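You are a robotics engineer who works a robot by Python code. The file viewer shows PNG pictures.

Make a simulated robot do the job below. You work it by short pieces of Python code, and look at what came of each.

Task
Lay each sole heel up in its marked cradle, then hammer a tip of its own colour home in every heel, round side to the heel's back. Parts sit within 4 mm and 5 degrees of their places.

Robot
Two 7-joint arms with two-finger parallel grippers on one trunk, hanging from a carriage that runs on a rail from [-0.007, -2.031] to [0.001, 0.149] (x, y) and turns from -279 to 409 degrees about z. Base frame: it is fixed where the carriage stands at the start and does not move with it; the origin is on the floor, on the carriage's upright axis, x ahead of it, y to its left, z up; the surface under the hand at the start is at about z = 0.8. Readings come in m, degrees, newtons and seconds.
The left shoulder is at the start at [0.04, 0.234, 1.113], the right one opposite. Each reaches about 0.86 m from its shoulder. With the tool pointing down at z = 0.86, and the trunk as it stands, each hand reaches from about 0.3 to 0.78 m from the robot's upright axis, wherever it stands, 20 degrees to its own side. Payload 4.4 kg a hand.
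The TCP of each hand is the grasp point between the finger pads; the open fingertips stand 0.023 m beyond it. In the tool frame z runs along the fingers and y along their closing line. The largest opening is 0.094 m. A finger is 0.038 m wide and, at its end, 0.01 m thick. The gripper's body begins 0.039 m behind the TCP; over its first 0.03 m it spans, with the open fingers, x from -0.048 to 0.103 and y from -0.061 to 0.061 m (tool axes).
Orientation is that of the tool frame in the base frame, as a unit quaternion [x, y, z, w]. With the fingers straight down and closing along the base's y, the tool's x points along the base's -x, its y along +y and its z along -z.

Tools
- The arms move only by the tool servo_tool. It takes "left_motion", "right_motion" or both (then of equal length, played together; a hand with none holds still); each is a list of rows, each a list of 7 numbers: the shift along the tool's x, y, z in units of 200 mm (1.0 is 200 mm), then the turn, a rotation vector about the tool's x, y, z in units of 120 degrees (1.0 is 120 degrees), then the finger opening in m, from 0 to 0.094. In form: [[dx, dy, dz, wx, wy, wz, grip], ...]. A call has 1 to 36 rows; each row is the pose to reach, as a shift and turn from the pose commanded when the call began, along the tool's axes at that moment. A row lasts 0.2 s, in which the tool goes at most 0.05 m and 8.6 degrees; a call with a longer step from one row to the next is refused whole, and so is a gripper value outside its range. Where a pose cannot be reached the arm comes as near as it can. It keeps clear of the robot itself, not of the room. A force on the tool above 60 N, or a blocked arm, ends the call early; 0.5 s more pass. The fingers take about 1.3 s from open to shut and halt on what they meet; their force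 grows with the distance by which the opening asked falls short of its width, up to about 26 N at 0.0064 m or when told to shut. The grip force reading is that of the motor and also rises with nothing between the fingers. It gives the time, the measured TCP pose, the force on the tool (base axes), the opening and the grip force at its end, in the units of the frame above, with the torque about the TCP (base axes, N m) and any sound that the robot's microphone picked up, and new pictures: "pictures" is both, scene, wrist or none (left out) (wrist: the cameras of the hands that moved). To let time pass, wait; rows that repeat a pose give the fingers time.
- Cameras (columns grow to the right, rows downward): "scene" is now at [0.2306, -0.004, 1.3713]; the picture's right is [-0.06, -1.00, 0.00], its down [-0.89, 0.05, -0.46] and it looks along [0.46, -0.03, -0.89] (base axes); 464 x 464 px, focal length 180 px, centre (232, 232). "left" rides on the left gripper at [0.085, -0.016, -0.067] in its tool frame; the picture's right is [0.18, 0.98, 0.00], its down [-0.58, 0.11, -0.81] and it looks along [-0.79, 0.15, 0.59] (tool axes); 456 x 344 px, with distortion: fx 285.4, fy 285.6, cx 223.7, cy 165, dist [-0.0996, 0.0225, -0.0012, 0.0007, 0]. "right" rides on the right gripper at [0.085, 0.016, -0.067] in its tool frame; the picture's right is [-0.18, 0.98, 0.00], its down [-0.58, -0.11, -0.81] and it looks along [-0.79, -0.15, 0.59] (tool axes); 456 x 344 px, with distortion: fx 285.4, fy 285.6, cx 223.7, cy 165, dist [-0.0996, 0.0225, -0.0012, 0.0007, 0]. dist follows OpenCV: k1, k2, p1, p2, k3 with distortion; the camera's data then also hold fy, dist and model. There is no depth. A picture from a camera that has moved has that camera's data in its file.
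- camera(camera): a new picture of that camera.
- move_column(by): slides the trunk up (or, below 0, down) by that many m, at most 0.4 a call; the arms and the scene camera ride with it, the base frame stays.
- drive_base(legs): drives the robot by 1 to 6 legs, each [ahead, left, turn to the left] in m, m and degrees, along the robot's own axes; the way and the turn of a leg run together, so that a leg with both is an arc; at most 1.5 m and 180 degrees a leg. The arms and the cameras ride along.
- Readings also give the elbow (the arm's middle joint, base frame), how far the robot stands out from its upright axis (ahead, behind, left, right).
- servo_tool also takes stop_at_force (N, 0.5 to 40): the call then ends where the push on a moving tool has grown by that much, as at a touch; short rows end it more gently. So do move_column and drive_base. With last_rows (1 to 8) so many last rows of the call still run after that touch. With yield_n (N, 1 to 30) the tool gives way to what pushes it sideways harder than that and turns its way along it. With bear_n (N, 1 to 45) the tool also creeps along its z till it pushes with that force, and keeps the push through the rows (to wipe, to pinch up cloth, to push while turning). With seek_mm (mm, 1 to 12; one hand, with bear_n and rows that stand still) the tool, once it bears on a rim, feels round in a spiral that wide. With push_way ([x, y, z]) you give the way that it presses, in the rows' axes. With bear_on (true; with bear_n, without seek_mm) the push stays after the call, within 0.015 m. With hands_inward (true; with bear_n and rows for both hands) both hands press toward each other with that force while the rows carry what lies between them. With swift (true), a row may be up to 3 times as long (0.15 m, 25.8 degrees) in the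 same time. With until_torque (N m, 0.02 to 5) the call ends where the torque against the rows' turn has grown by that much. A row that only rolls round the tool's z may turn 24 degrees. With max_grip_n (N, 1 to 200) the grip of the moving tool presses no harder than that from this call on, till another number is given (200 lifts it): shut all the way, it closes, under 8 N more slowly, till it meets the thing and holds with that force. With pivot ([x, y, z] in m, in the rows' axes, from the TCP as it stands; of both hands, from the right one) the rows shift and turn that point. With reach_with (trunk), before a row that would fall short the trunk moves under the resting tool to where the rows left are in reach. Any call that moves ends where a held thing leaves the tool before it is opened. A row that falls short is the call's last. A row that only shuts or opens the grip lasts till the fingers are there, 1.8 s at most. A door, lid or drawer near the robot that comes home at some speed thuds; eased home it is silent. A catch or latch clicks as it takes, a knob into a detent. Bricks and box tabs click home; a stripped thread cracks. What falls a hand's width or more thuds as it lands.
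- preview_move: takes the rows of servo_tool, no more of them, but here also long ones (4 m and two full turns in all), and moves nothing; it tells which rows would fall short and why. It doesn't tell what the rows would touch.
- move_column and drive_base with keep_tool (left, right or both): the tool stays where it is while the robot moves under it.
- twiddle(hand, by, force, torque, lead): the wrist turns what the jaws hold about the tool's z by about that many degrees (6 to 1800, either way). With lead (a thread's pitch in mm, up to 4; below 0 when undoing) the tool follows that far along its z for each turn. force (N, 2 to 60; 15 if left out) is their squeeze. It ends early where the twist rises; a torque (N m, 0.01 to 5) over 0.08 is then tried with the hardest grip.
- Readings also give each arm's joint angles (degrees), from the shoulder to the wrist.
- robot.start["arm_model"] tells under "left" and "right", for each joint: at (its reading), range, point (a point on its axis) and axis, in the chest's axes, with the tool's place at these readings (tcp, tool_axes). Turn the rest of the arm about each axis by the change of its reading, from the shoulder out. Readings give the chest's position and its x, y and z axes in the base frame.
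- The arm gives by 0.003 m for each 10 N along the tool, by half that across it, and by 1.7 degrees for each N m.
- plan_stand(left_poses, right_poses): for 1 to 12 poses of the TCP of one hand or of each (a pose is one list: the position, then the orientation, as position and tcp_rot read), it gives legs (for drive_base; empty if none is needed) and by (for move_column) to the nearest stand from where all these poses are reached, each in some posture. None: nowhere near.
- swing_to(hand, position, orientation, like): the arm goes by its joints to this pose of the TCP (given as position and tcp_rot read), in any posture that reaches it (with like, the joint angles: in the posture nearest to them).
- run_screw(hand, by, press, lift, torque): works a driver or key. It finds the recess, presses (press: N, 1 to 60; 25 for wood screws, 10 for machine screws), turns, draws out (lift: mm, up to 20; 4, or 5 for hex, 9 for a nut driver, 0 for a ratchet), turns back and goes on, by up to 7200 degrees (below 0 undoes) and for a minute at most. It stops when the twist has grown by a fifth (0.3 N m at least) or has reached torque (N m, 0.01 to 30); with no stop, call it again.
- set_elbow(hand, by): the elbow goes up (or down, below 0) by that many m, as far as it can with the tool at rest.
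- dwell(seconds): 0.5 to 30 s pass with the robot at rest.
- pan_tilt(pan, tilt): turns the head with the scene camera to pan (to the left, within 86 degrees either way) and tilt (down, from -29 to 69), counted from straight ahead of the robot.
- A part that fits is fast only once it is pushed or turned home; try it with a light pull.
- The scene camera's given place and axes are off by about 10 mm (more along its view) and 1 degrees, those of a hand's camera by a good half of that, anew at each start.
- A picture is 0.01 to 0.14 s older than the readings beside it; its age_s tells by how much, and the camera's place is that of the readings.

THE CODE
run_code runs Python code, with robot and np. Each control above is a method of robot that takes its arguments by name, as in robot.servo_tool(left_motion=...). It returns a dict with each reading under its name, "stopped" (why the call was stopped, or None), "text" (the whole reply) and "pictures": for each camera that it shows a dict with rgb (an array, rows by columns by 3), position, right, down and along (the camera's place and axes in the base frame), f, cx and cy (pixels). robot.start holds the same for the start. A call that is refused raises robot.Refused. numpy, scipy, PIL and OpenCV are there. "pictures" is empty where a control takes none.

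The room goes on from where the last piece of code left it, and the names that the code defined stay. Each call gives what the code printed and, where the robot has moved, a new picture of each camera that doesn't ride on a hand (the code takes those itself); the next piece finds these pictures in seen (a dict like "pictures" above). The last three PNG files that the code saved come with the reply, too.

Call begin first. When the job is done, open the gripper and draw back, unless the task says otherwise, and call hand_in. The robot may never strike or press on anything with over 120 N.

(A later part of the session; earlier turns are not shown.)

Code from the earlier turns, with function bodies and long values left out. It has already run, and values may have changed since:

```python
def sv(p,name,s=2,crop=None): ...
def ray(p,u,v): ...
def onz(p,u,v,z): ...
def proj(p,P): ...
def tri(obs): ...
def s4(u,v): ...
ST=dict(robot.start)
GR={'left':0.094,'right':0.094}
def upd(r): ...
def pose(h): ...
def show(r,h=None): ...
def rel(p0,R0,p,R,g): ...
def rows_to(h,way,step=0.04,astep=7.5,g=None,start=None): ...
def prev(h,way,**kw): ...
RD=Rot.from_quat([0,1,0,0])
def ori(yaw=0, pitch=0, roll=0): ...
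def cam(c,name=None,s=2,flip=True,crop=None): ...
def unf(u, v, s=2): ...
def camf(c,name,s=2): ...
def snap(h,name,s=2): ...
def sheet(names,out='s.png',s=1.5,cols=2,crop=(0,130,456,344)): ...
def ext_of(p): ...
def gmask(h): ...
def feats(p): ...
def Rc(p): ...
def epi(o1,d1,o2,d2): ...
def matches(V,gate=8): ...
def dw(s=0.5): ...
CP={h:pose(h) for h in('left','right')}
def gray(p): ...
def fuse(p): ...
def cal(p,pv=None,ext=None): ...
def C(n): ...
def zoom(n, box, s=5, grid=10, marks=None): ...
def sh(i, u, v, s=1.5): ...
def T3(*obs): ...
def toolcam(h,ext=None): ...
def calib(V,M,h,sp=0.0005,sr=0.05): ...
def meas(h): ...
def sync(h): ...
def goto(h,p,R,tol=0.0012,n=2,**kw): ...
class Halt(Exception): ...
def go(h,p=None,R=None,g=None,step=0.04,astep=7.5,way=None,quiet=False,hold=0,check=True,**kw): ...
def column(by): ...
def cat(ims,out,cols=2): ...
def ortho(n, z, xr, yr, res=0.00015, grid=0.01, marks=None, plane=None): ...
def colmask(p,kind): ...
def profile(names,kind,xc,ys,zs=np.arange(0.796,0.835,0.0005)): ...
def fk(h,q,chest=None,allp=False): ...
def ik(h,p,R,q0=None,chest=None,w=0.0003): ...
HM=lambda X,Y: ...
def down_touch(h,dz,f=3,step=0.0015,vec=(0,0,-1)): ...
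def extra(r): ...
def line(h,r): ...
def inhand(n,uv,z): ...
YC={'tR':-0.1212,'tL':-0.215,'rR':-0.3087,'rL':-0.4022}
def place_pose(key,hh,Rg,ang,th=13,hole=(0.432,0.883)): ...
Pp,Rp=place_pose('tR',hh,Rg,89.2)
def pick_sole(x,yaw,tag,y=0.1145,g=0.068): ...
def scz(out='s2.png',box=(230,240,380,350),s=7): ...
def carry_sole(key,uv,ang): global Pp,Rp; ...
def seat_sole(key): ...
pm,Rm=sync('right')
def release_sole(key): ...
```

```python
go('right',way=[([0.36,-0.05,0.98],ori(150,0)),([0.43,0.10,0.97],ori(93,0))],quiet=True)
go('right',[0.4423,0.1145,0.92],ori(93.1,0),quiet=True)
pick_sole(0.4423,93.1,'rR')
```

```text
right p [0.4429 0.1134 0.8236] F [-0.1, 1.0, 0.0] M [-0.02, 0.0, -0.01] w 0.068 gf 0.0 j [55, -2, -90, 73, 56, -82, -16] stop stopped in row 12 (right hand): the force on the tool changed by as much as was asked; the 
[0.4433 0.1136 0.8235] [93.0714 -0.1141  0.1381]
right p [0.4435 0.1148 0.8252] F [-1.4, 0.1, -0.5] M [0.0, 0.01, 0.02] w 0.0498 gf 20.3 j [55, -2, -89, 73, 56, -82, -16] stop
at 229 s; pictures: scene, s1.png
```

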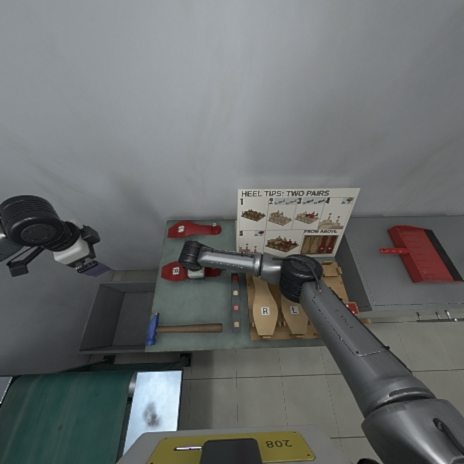

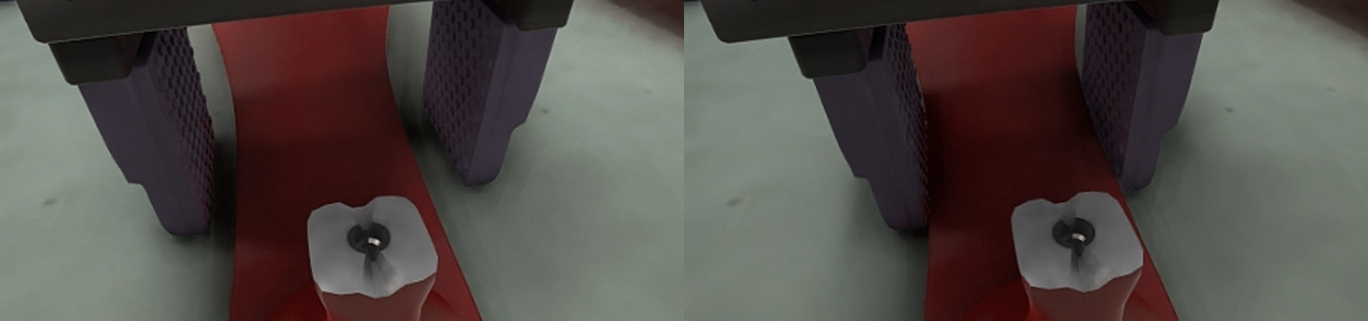

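```python
carry_sole('rR',sh(1,1074,235),91.6)
def lower_sole():
    for k in range(3):
        pm,Rm=sync('right'); print('pre',(pm-Pp)*1e3)
        go('right',Pp+[0,0,0.012],Rp,quiet=True)
        r=down_touch('right',0.017,f=3,step=0.001); pm,Rm=sync('right'); print((pm-Pp)*1e3,(Rm*Rp.inv()).as_rotvec(degrees=True),ST['right_ft_force'],ST['right_moment'])
        if abs(pm[2]-Pp[2])<0.0025: return True
    return False
ok=lower_sole(); snap('right','tmp2'); sheet(['rRb','tmp2'],'s1.png'); scz();
```

```text
[ 0.0572  0.0008 -0.0244] [0.446 0.057 0.849]
[ 0.3708 -0.3094  0.8722] [-178.5562  -13.1147   -0.0103]
pre [-0.1355  0.08   15.2065]
right p [ 0.3715 -0.3102  0.8729] F [0.1, 0.0, 0.1] M [0.02, -0.06, -0.07] w 0.0493 gf 20.6 j [58, 61, -90, 113, 74, -78, -128] stop stopped in row 14 (right hand): the force on the tool changed by as much as was asked; the 
[ 0.6144 -0.5303  0.5767] [-0.0001 -0.0788 -0.2304] [-0.2, -1.2, 0.2] [0.03, -0.03, 0.0]
at 248 s; pictures: scene, s1.png, s2.png
```

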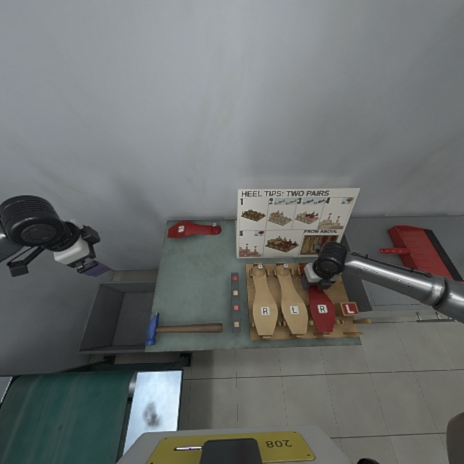

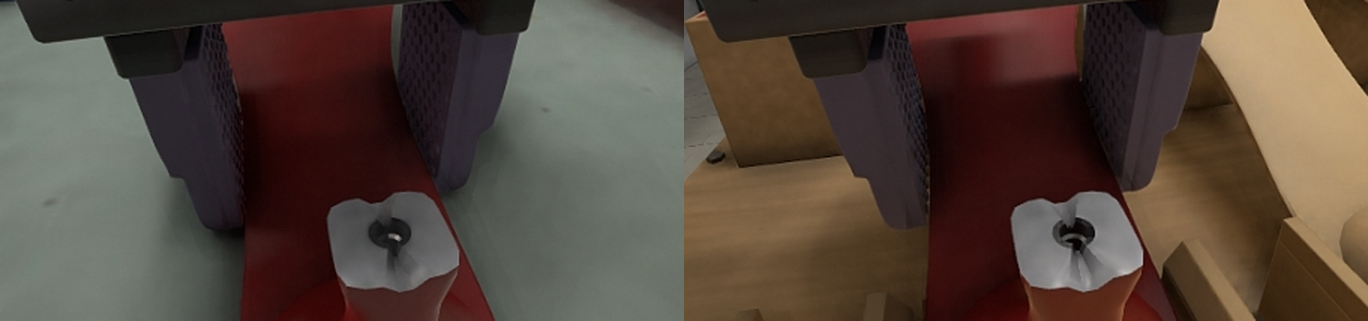

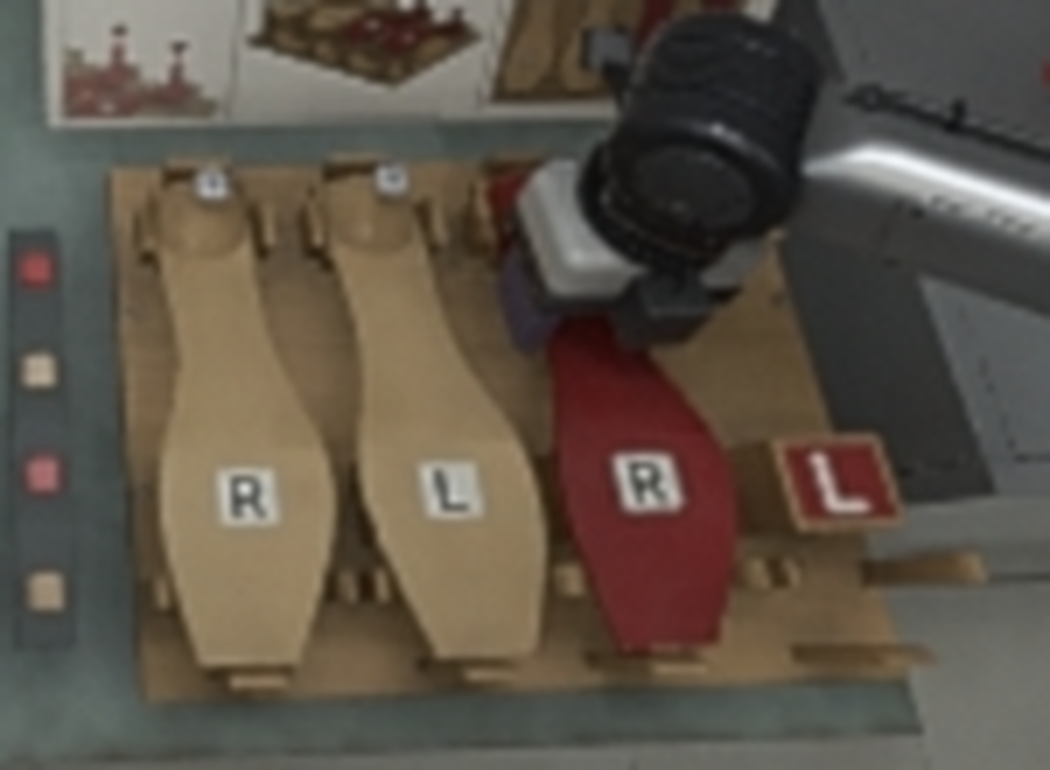

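```python
release_sole('rR')
go('right',way=[([0.38,-0.12,0.99],ori(140,0)),([0.44,0.08,0.98],ori(70,0))],g=0.094,quiet=True)
go('right',[0.55,0.09,0.96],ori(45,0),quiet=True); dw(); snap('right','w1')
go('right',[0.54,0.11,0.90],ori(0,10),quiet=True); dw(); snap('right','w2')
go('right',[0.50,0.09,0.98],ori(45,0),quiet=True)
sheet(['w1','w2'],'s2.png')
```

```text
at 262 s; pictures: scene, s1.png, s3.png, s2.png
```

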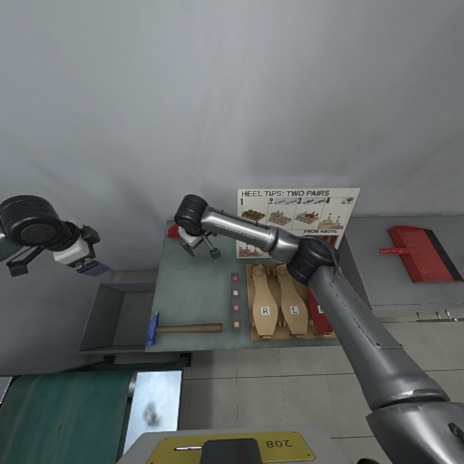

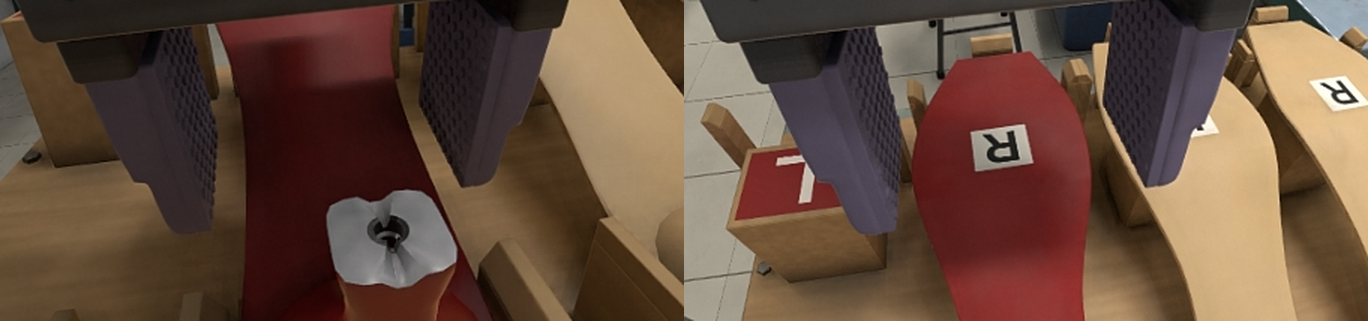

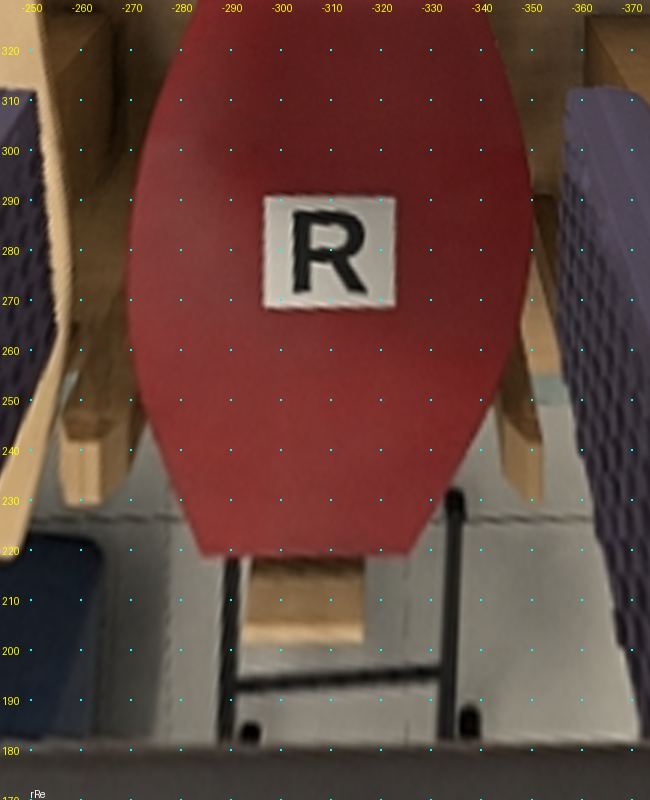

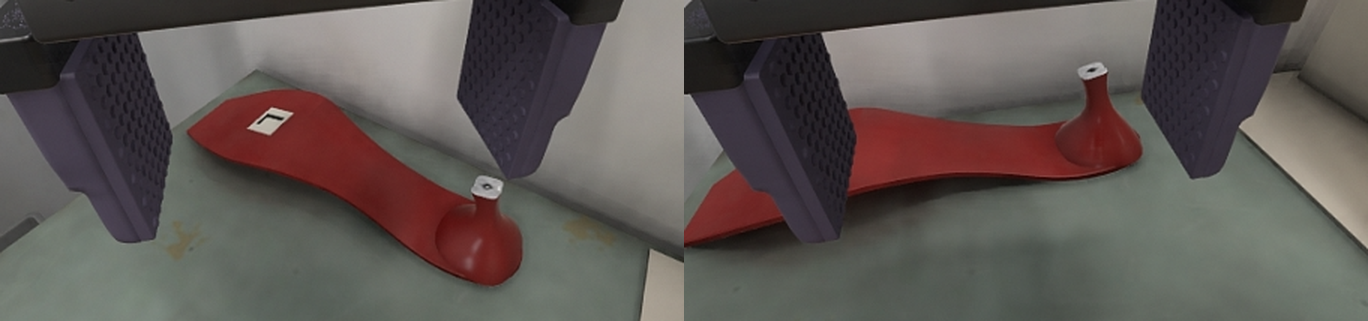

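```python
for n,uv in[('w1',sh(0,254,69)),('w1',sh(0,400,139)),('w1',sh(0,600,225)),('w2',sh(1,950,110)),('w2',sh(1,1140,90)),('e2',sh(1,900,49)),('e2',sh(1,1110,31))]: print(n,onz(C(n),*uv,0.8))
T3(('e2',sh(1,1022,38)),('e3',sh(2,453,339)),('w1',sh(0,487,186)),('w2',sh(1,1093,70)))
cat([ortho(n,0,(0.58,0.72),(-0.03,0.30),0.0003,plane=lambda X,Y:np.where(X<0.677,HM(X,Y),0.8)) for n in('w1','e3')],'s1.png',1)
sv(robot.camera(camera='scene')['pictures']['scene'],'s2.png',3,(0,0,464,330))
```

```text
w1 [0.6921 0.2844 0.8   ]
w1 [0.6878 0.1315 0.8   ]
w1 [ 0.6901 -0.0099  0.8   ]
w2 [0.6994 0.136  0.8   ]
w2 [ 0.6923 -0.0004  0.8   ]
e2 [0.7065 0.1447 0.8   ]
e2 [ 0.6989 -0.0324  0.8   ]
[0.635  0.0558 0.8512] [[-0.1, -0.0], [0.0, 0.7], [0.2, -1.3], [0.4, 0.1]]
at 262 s; pictures: s1.png, s2.png
```

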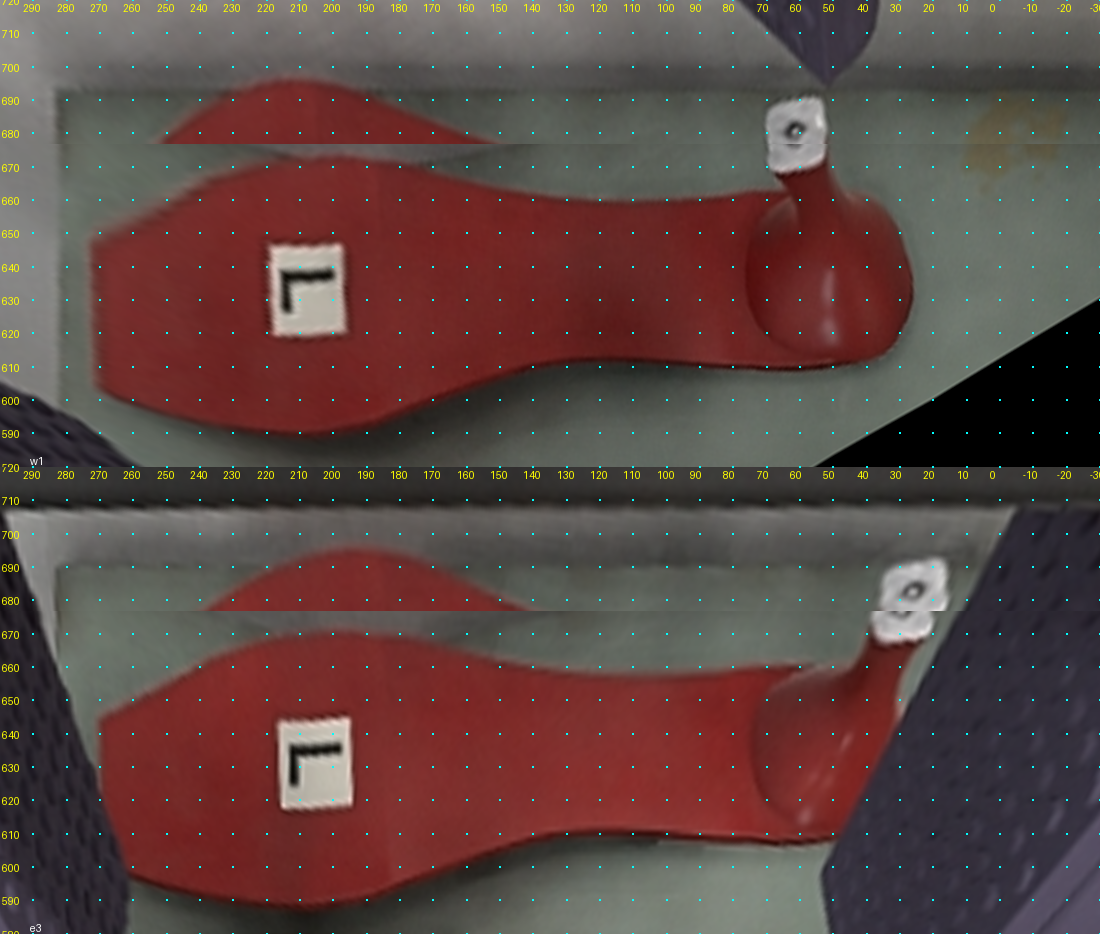

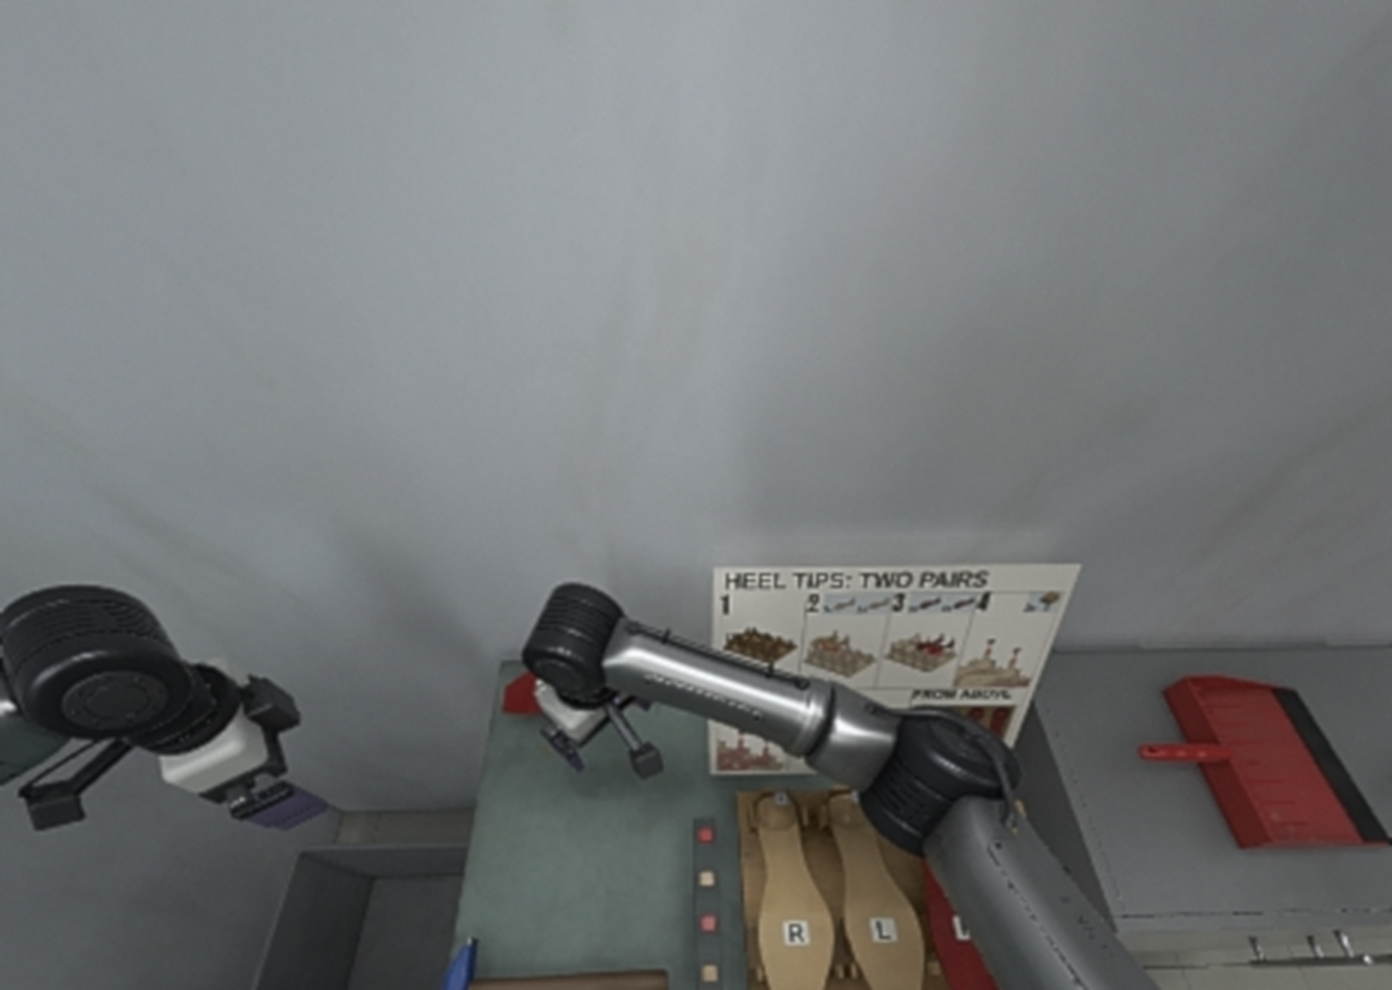

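```python
go('right',way=[([0.52,0.08,0.98],ori(20,20)),([0.60,0.08,0.97],ori(15,50))],g=0.0,quiet=True)
goto('right',[0.655,0.08,0.97],ori(0,50),step=0.02)
r=down_touch('right',0.06,f=3,step=0.002,vec=(1,0,0)); pm,Rm=sync('right')
print(pm,[ (pm+Rm.apply([x,0,0.023])) for x in(-0.019,0.019)])
go('right',[0.60,0.08,0.97],None,quiet=True)
go('right',[0.50,0.08,0.99],ori(45,0),quiet=True,g=0.094)
```

```text
right p [0.6708 0.0798 0.9701] F [-0.1, -0.4, 0.0] M [-0.01, 0.02, 0.02] w 0.0 gf 20.9 j [59, -2, -72, 65, 9, -69, 68] stop stopped in row 9 (right hand): the force on the tool changed by as much as was asked; the  
[0.6707 0.0795 0.9696] [array([0.7006, 0.0795, 0.9694]), array([0.6761, 0.0794, 0.9403])]
at 274 s; pictures: scene
```

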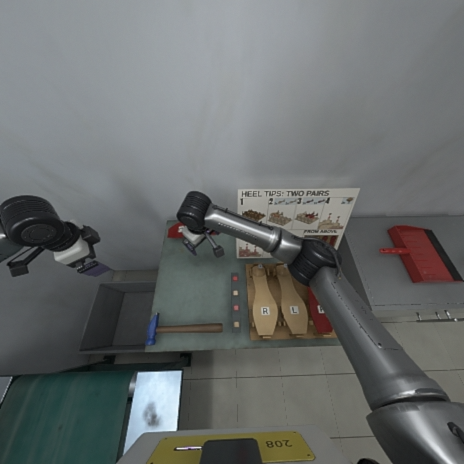

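```python
print(ST['chest position'],ST['trunk travel left (down, up)'],ST['right_joint angles'])
for cz in(1.06,1.10,1.14,1.18):
    for z in(0.824,0.90):
        q,e1,e2=ik('right',[0.618,0.1145,z],ori(89.5,0),[70,-5,-85,50,70,-80,-30],chest=(np.array([0,0,cz]),0)); print(cz,z,q.round(),round(e1,1),round(e2,1),fk('right',q,(np.array([0,0,cz]),0),True)[3])
print(robot.plan_stand(right_poses=[[0.618,0.1145,0.824]+list(ori(89.5,0).as_quat())])['text'])
```

```text
[-0.0001, 0.0001, 1.264] [-0.401, 0.369] [61.8, 1.8, -69.9, 82.8, 58.7, -103.1, 26.9]
1.06 0.824 [ 79. -13. -81.  40.  75. -89. -38.] 0.0 0.0 [ 0.3937 -0.1231  0.999 ]
1.06 0.9 [ 86. -12. -78.  43.  78. -95. -36.] 0.0 0.0 [ 0.3997 -0.1279  1.0388]
1.1 0.824 [ 76. -14. -83.  36.  74. -86. -39.] 0.0 0.0 [ 0.3869 -0.1144  1.0199]
1.1 0.9 [ 82. -12. -80.  42.  76. -92. -37.] 0.0 0.0 [ 0.3975 -0.127   1.0574]
1.14 0.824 [ 73. -16. -84.  30.  72. -82. -43.] 0.0 0.0 [ 0.3766 -0.0987  1.0427]
1.14 0.9 [ 79. -13. -81.  40.  75. -89. -38.] 0.0 0.0 [ 0.3931 -0.1224  1.077 ]
1.18 0.824 [ 71. -23. -88.  15.  77. -76. -51.] 0.1 0.0 [ 0.355  -0.0593  1.0739]
1.18 0.9 [ 76. -14. -83.  36.  73. -85. -40.] 0.0 0.0 [ 0.3861 -0.1133  1.098 ]
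legs: [[0.0, 0.0, 30.0]]
by: -0.2
at 274 s; pictures: scene
```

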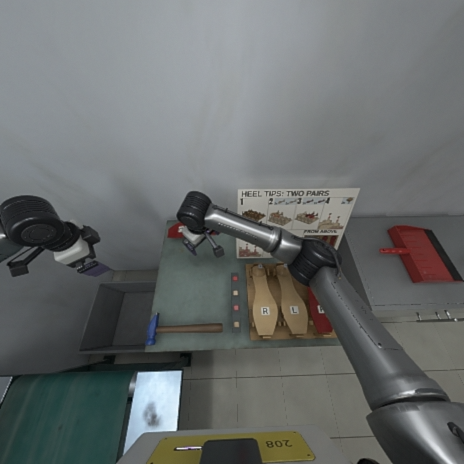

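```python
def column(by,keep=None):
    r=upd(robot.move_column(by=by,**({'keep_tool':keep} if keep else {}))); print(r['chest position'],extra(r)); line('left',r); line('right',r)
    for h in CP: CP[h]=pose(h)
column(-0.15,'both')
go('right',[0.60,0.085,0.95],ori(90,-12)); dw(); snap('right','g8')
ortho('g8',0,(0.58,0.69),(0.01,0.28),0.00025,plane=HM).save('s1.png')
print(ST['right_elbow'])
```

```text
[0.001, -0.0007, 1.1129] []
left p [0.4202 0.3597 1.0802] F [-0.2, 0.4, 0.5] M [0.0, -0.02, -0.01] w 0.0938 gf 0.0 j [89, 69, -66, 117, 101, -110, -10] stop  
right p [0.4998 0.0816 0.9926] F [-1.1, 0.4, -0.2] M [0.01, -0.01, -0.01] w 0.0939 gf 0.0 j [74, 0, -62, 85, 70, -115, 32] stop  
right p [0.5989 0.0835 0.9499] F [0.5, 0.0, 0.3] M [0.05, 0.01, -0.02] w 0.0939 gf 0.1 j [88, -9, -86, 50, 79, -103, -32] stop  
[0.4056, -0.1442, 1.0965]
at 279 s; pictures: scene, s1.png
```

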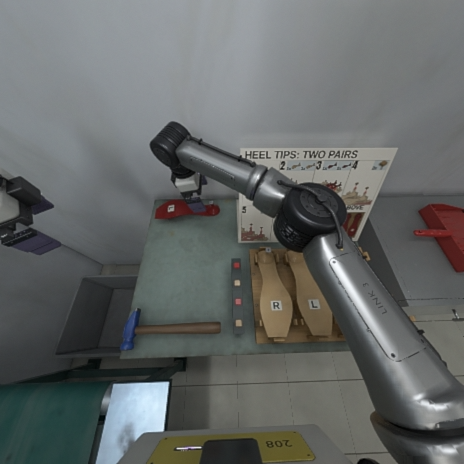

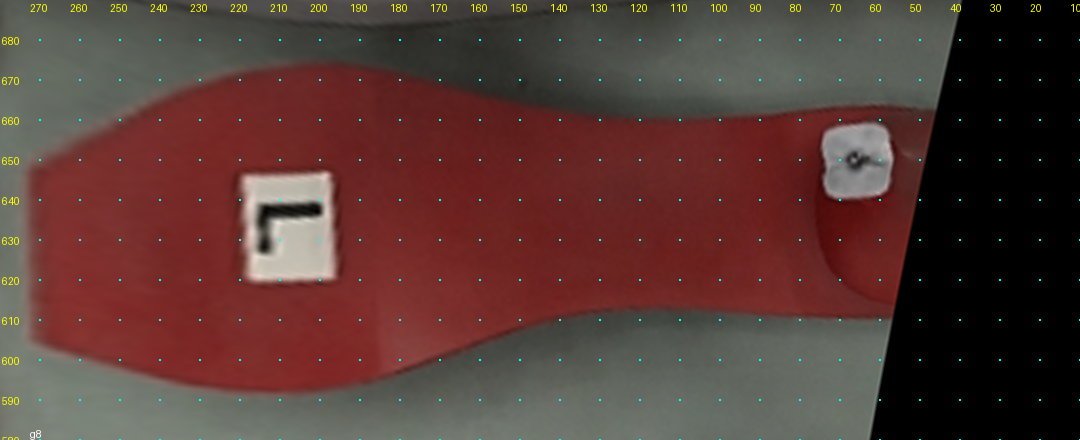

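```python
go('right',[0.61,0.1145,0.90],ori(89.9,0),quiet=True)
goto('right',[0.6205,0.1145,0.87],ori(89.9,0),step=0.01,stop_at_force=5)
goto('right',[0.6205,0.1145,0.842],ori(89.9,0),step=0.01,tol=0.001,stop_at_force=5); dw(); snap('right','rL0'); print(sync('right')[0],ST['right_elbow'],ST['right_joint angles'])
sheet(['rL0'],'s1.png',2.5)
```

```text
[0.6209 0.1135 0.8423] [0.3892, -0.1134, 1.0337] [77.7, -13.8, -83.2, 36.5, 74.9, -86.3, -39.7]
at 287 s; pictures: scene, s1.png
```

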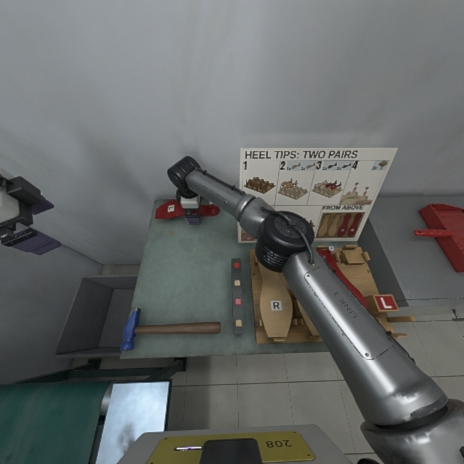

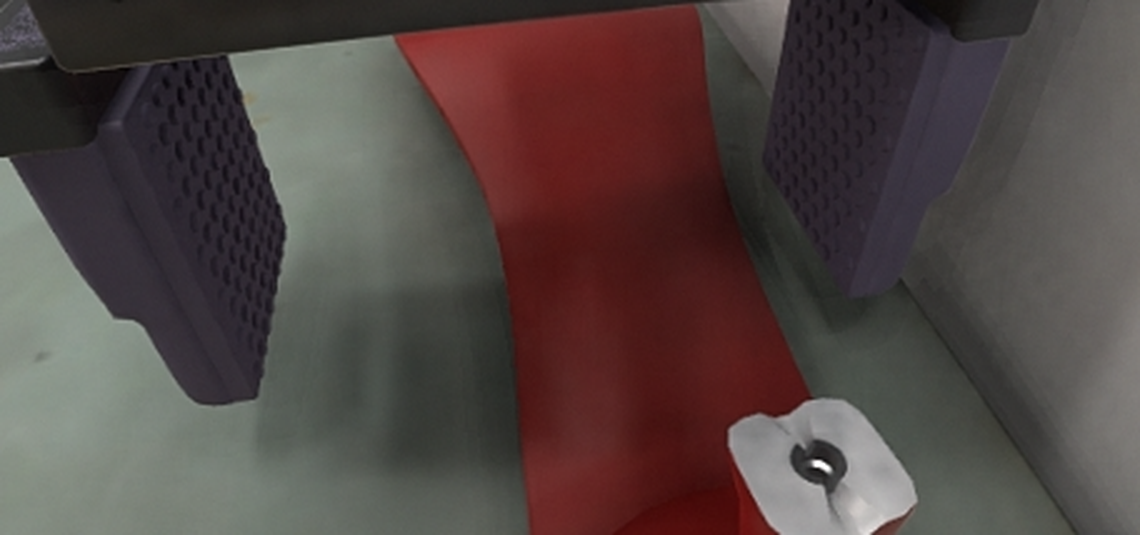

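```python
r=down_touch('right',0.023); pm,Rm=sync('right'); print(pm,(Rm*RD.inv()).as_euler('ZYX',degrees=True))
assert abs(pm[2]-0.823)<0.003
go('right',pm+[0,0,0.0015],None,quiet=True); dw(); snap('right','rLa')
rows=[[0,0,0,0,0,0,g] for g in np.linspace(0.09,0.054,10)]
r=upd(robot.servo_tool(right_motion=rows)); GR['right']=0.054
go('right',None,None,g=0.0,max_grip_n=22); dw(); snap('right','rLb')
sheet(['rLa','rLb','tLa','tLb'],'s1.png',1.5)
```

```text
right p [0.6197 0.1143 0.8229] F [-0.6, 0.6, -0.9] M [-0.04, 0.0, -0.03] w 0.0939 gf 0.0 j [76, -15, -83, 34, 74, -85, -41] stop stopped in row 16 (right hand): the force on the tool changed by as much as was asked; the 
[0.62   0.1143 0.8232] [89.7533  0.089  -0.0076]
right p [0.6202 0.1167 0.826 ] F [-1.0, -0.5, 2.5] M [-0.02, 0.02, 0.06] w 0.0501 gf 20.0 j [76, -15, -83, 34, 74, -85, -41] stop
at 296 s; pictures: scene, s1.png
```

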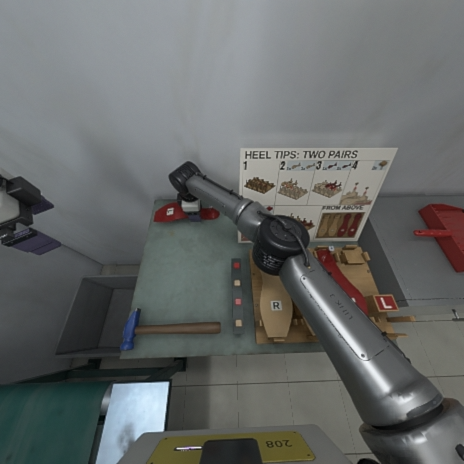

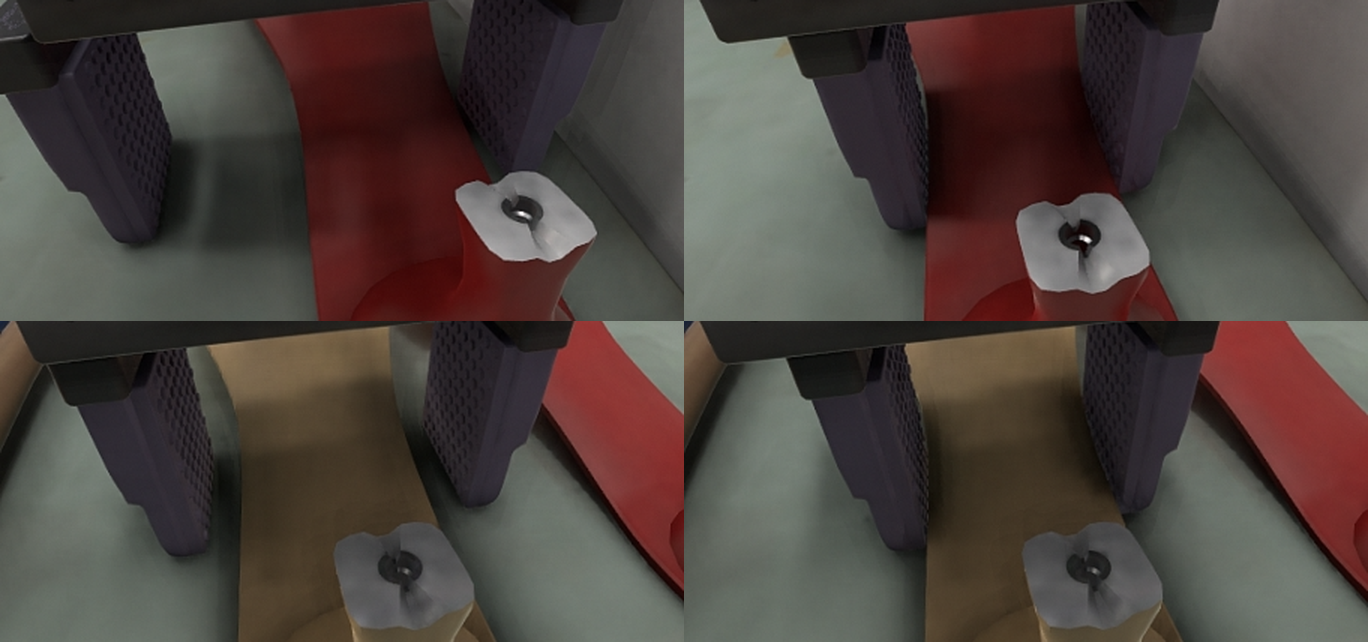

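```python
carry_sole('rL',sh(1,1080,236),91.5)
ok=lower_sole(); snap('right','tmp2'); sheet(['rLb','tmp2'],'s1.png'); scz(box=(240,220,430,360),s=6);
```

```text
[ 0.0569 -0.0001 -0.0236] [0.6203 0.0589 0.849 ]
[ 0.3713 -0.4008  0.8726] [178.5037 -12.7805   0.2196]
pre [ 1.2025  0.0334 16.6111]
right p [ 0.3696 -0.4009  0.8814] F [-0.3, -1.6, 0.4] M [-0.04, -0.04, -0.09] w 0.0495 gf 19.4 j [67, 78, -77, 120, 90, -94, -137] stop stopped in row 5 (right hand): the force on the tool changed by as much as was asked; the  
[-1.4811  0.087   8.7357] [-0.1022  0.2811 -0.164 ] [-0.4, -2.2, 1.3] [-0.04, -0.05, -0.09]
pre [-1.5223  0.0715  8.711 ]
right p [ 0.372  -0.3993  0.8831] F [0.4, 0.1, -1.0] M [0.01, -0.03, 0.02] w 0.0495 gf 19.6 j [68, 77, -76, 119, 90, -95, -137] stop stopped in row 4 (right hand): the force on the tool changed by as much as was asked; the  
[ 1.1468  1.0601 10.3234] [-0.0996  0.2068  0.1642] [0.2, -0.4, -1.8] [-0.01, 0.04, -0.04]
pre [ 1.1482  1.0624 10.3214]
right p [ 0.3698 -0.4011  0.8753] F [-0.6, -0.3, -0.3] M [0.02, -0.01, -0.01] w 0.0493 gf 20.0 j [67, 78, -77, 120, 89, -94, -137] stop stopped in row 11 (right hand): the force on the tool changed by as much as was asked; the 
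[-1.2997 -0.7782  2.8164] [-0.0864 -0.336   0.2748] [-0.1, -0.1, -0.6] [0.0, -0.02, -0.01]
at 322 s; pictures: scene, s1.png, s2.png
```

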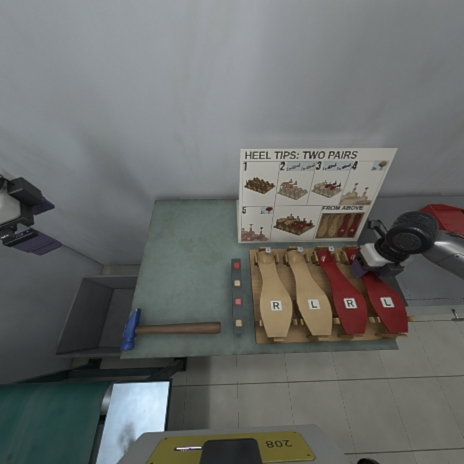

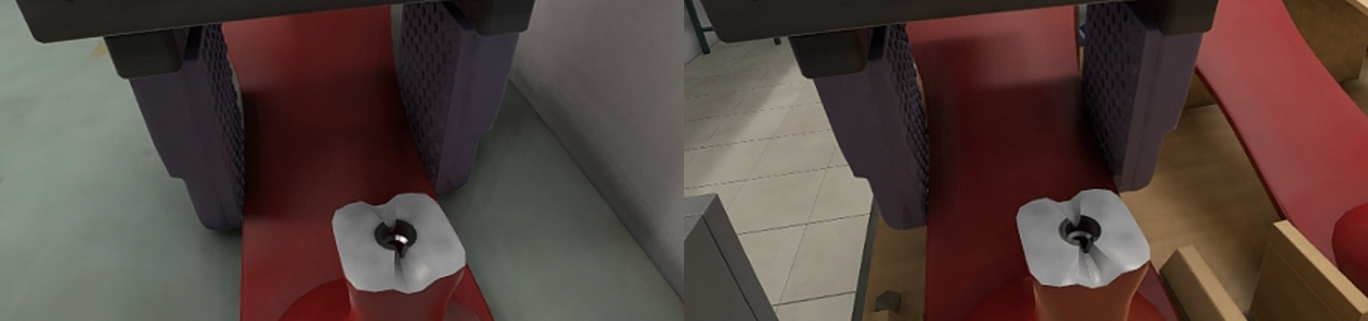

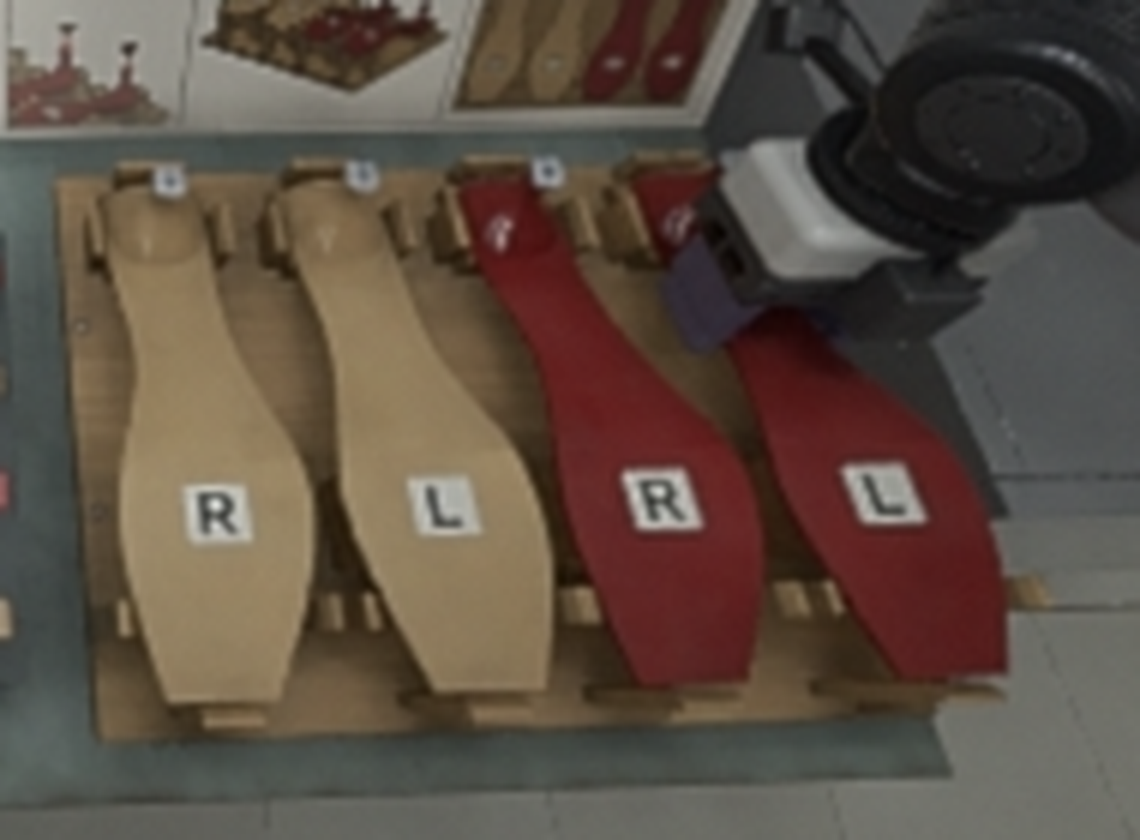

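```python
p,R=CP['right']
go('right',p+[0.0008,-0.001,0.002],R,quiet=True); print((sync('right')[0]-Pp)*1e3,ST['right_ft_force'])
r=down_touch('right',0.009,f=4,step=0.0007); pm,Rm=sync('right'); print((pm-Pp)*1e3,(Rm*Rp.inv()).as_rotvec(degrees=True),ST['right_ft_force'],ST['right_moment'])
snap('right','tmp2'); sheet(['rLb','tmp2'],'s1.png')
```

```text
[-0.259  -1.845   4.5976] [-2.5, 0.1, -1.8]
right p [ 0.3702 -0.4023  0.8739] F [-2.3, 0.2, 0.7] M [0.0, 0.05, 0.01] w 0.0494 gf 20.3 j [66, 78, -77, 119, 89, -93, -137] stop stopped in row 9 (right hand): the force on the tool changed by as much as was asked; the  
[-0.6194 -1.5066  0.1465] [-0.0019 -0.257  -0.1241] [-1.9, 0.4, 0.7] [0.02, 0.05, 0.02]
at 326 s; pictures: scene, s1.png
```

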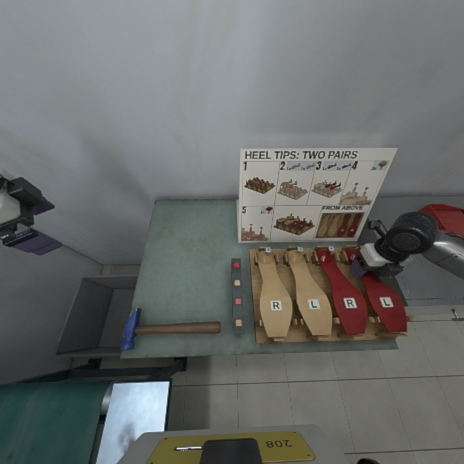

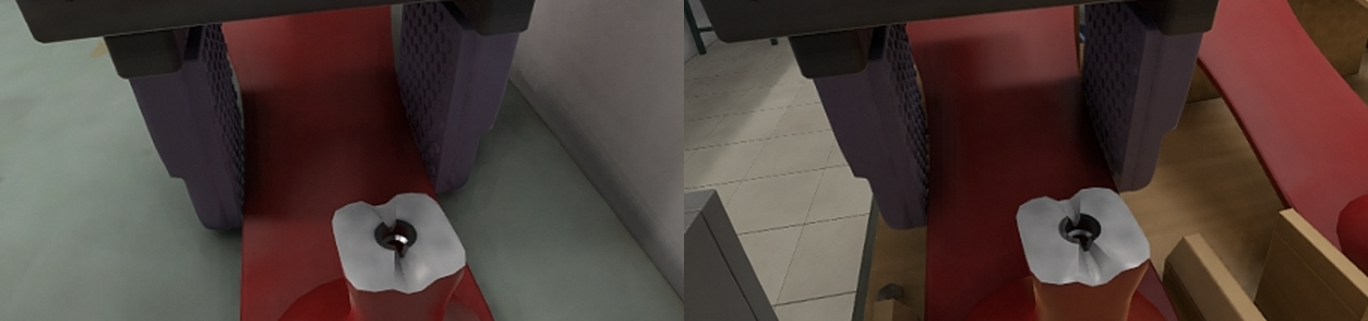

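```python
release_sole('rL')
go('right',[0.37,-0.38,0.98],ori(120,0),quiet=True,g=0.094)
column(0.15,'both')
go('right',[0.42,-0.40,0.96],ori(90,0),quiet=True); dw(); snap('right','k1')
go('right',[0.42,-0.27,0.95],ori(90,0),quiet=True); dw(); snap('right','k2')
sheet(['rLd','rLe','k1','k2'],'s1.png')
```

```text
[-0.0003, 0.0001, 1.2573] []
left p [0.4209 0.3611 1.0777] F [-0.7, 0.3, 0.3] M [0.01, -0.04, 0.01] w 0.0938 gf 0.0 j [75, 72, -76, 121, 86, -92, -12] stop  
right p [ 0.3708 -0.3805  0.979 ] F [-0.6, -0.1, 0.5] M [0.0, -0.03, 0.0] w 0.0937 gf 0.1 j [60, 78, -78, 125, 75, -79, -73] stop
at 338 s; pictures: scene, s3.png, s1.png
```

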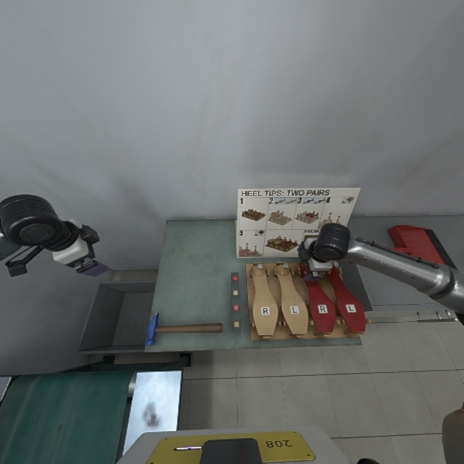

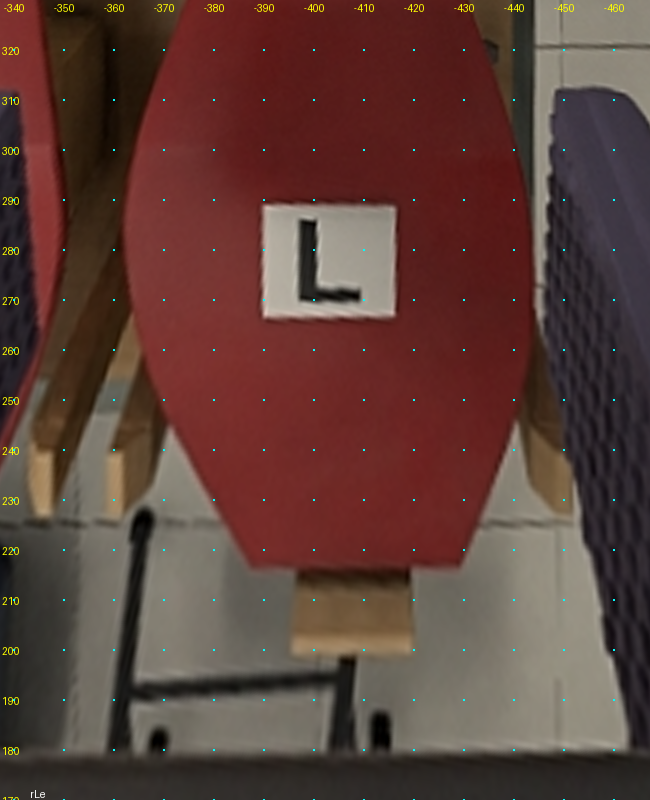

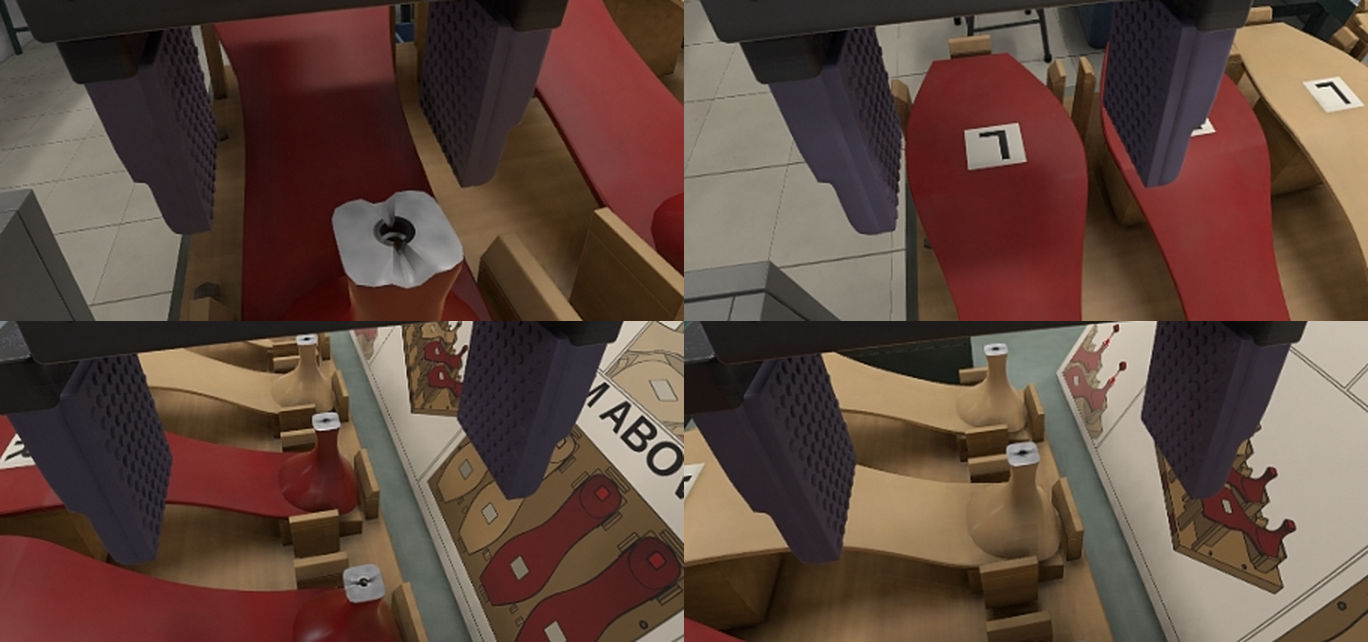

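```python
TX=[0.3957,0.3446,0.2959,0.2439]
go('right',[0.40,0.02,0.96],ori(90,-10),quiet=True)
for i,x in enumerate(TX):
    go('right',[x+0.004,0.02,0.878],ori(90,-10),quiet=True,step=0.025); dw(); snap('right','tip%d'%i)
cat([ortho('tip%d'%i,0.8615,(x-0.013,x+0.013),(-0.038,-0.012),0.00005,grid=0.005) for i,x in enumerate(TX)],'s1.png',2)
sheet(['tip%d'%i for i in range(4)],'s2.png')
```

```text
at 346 s; pictures: scene, s1.png, s2.png
```

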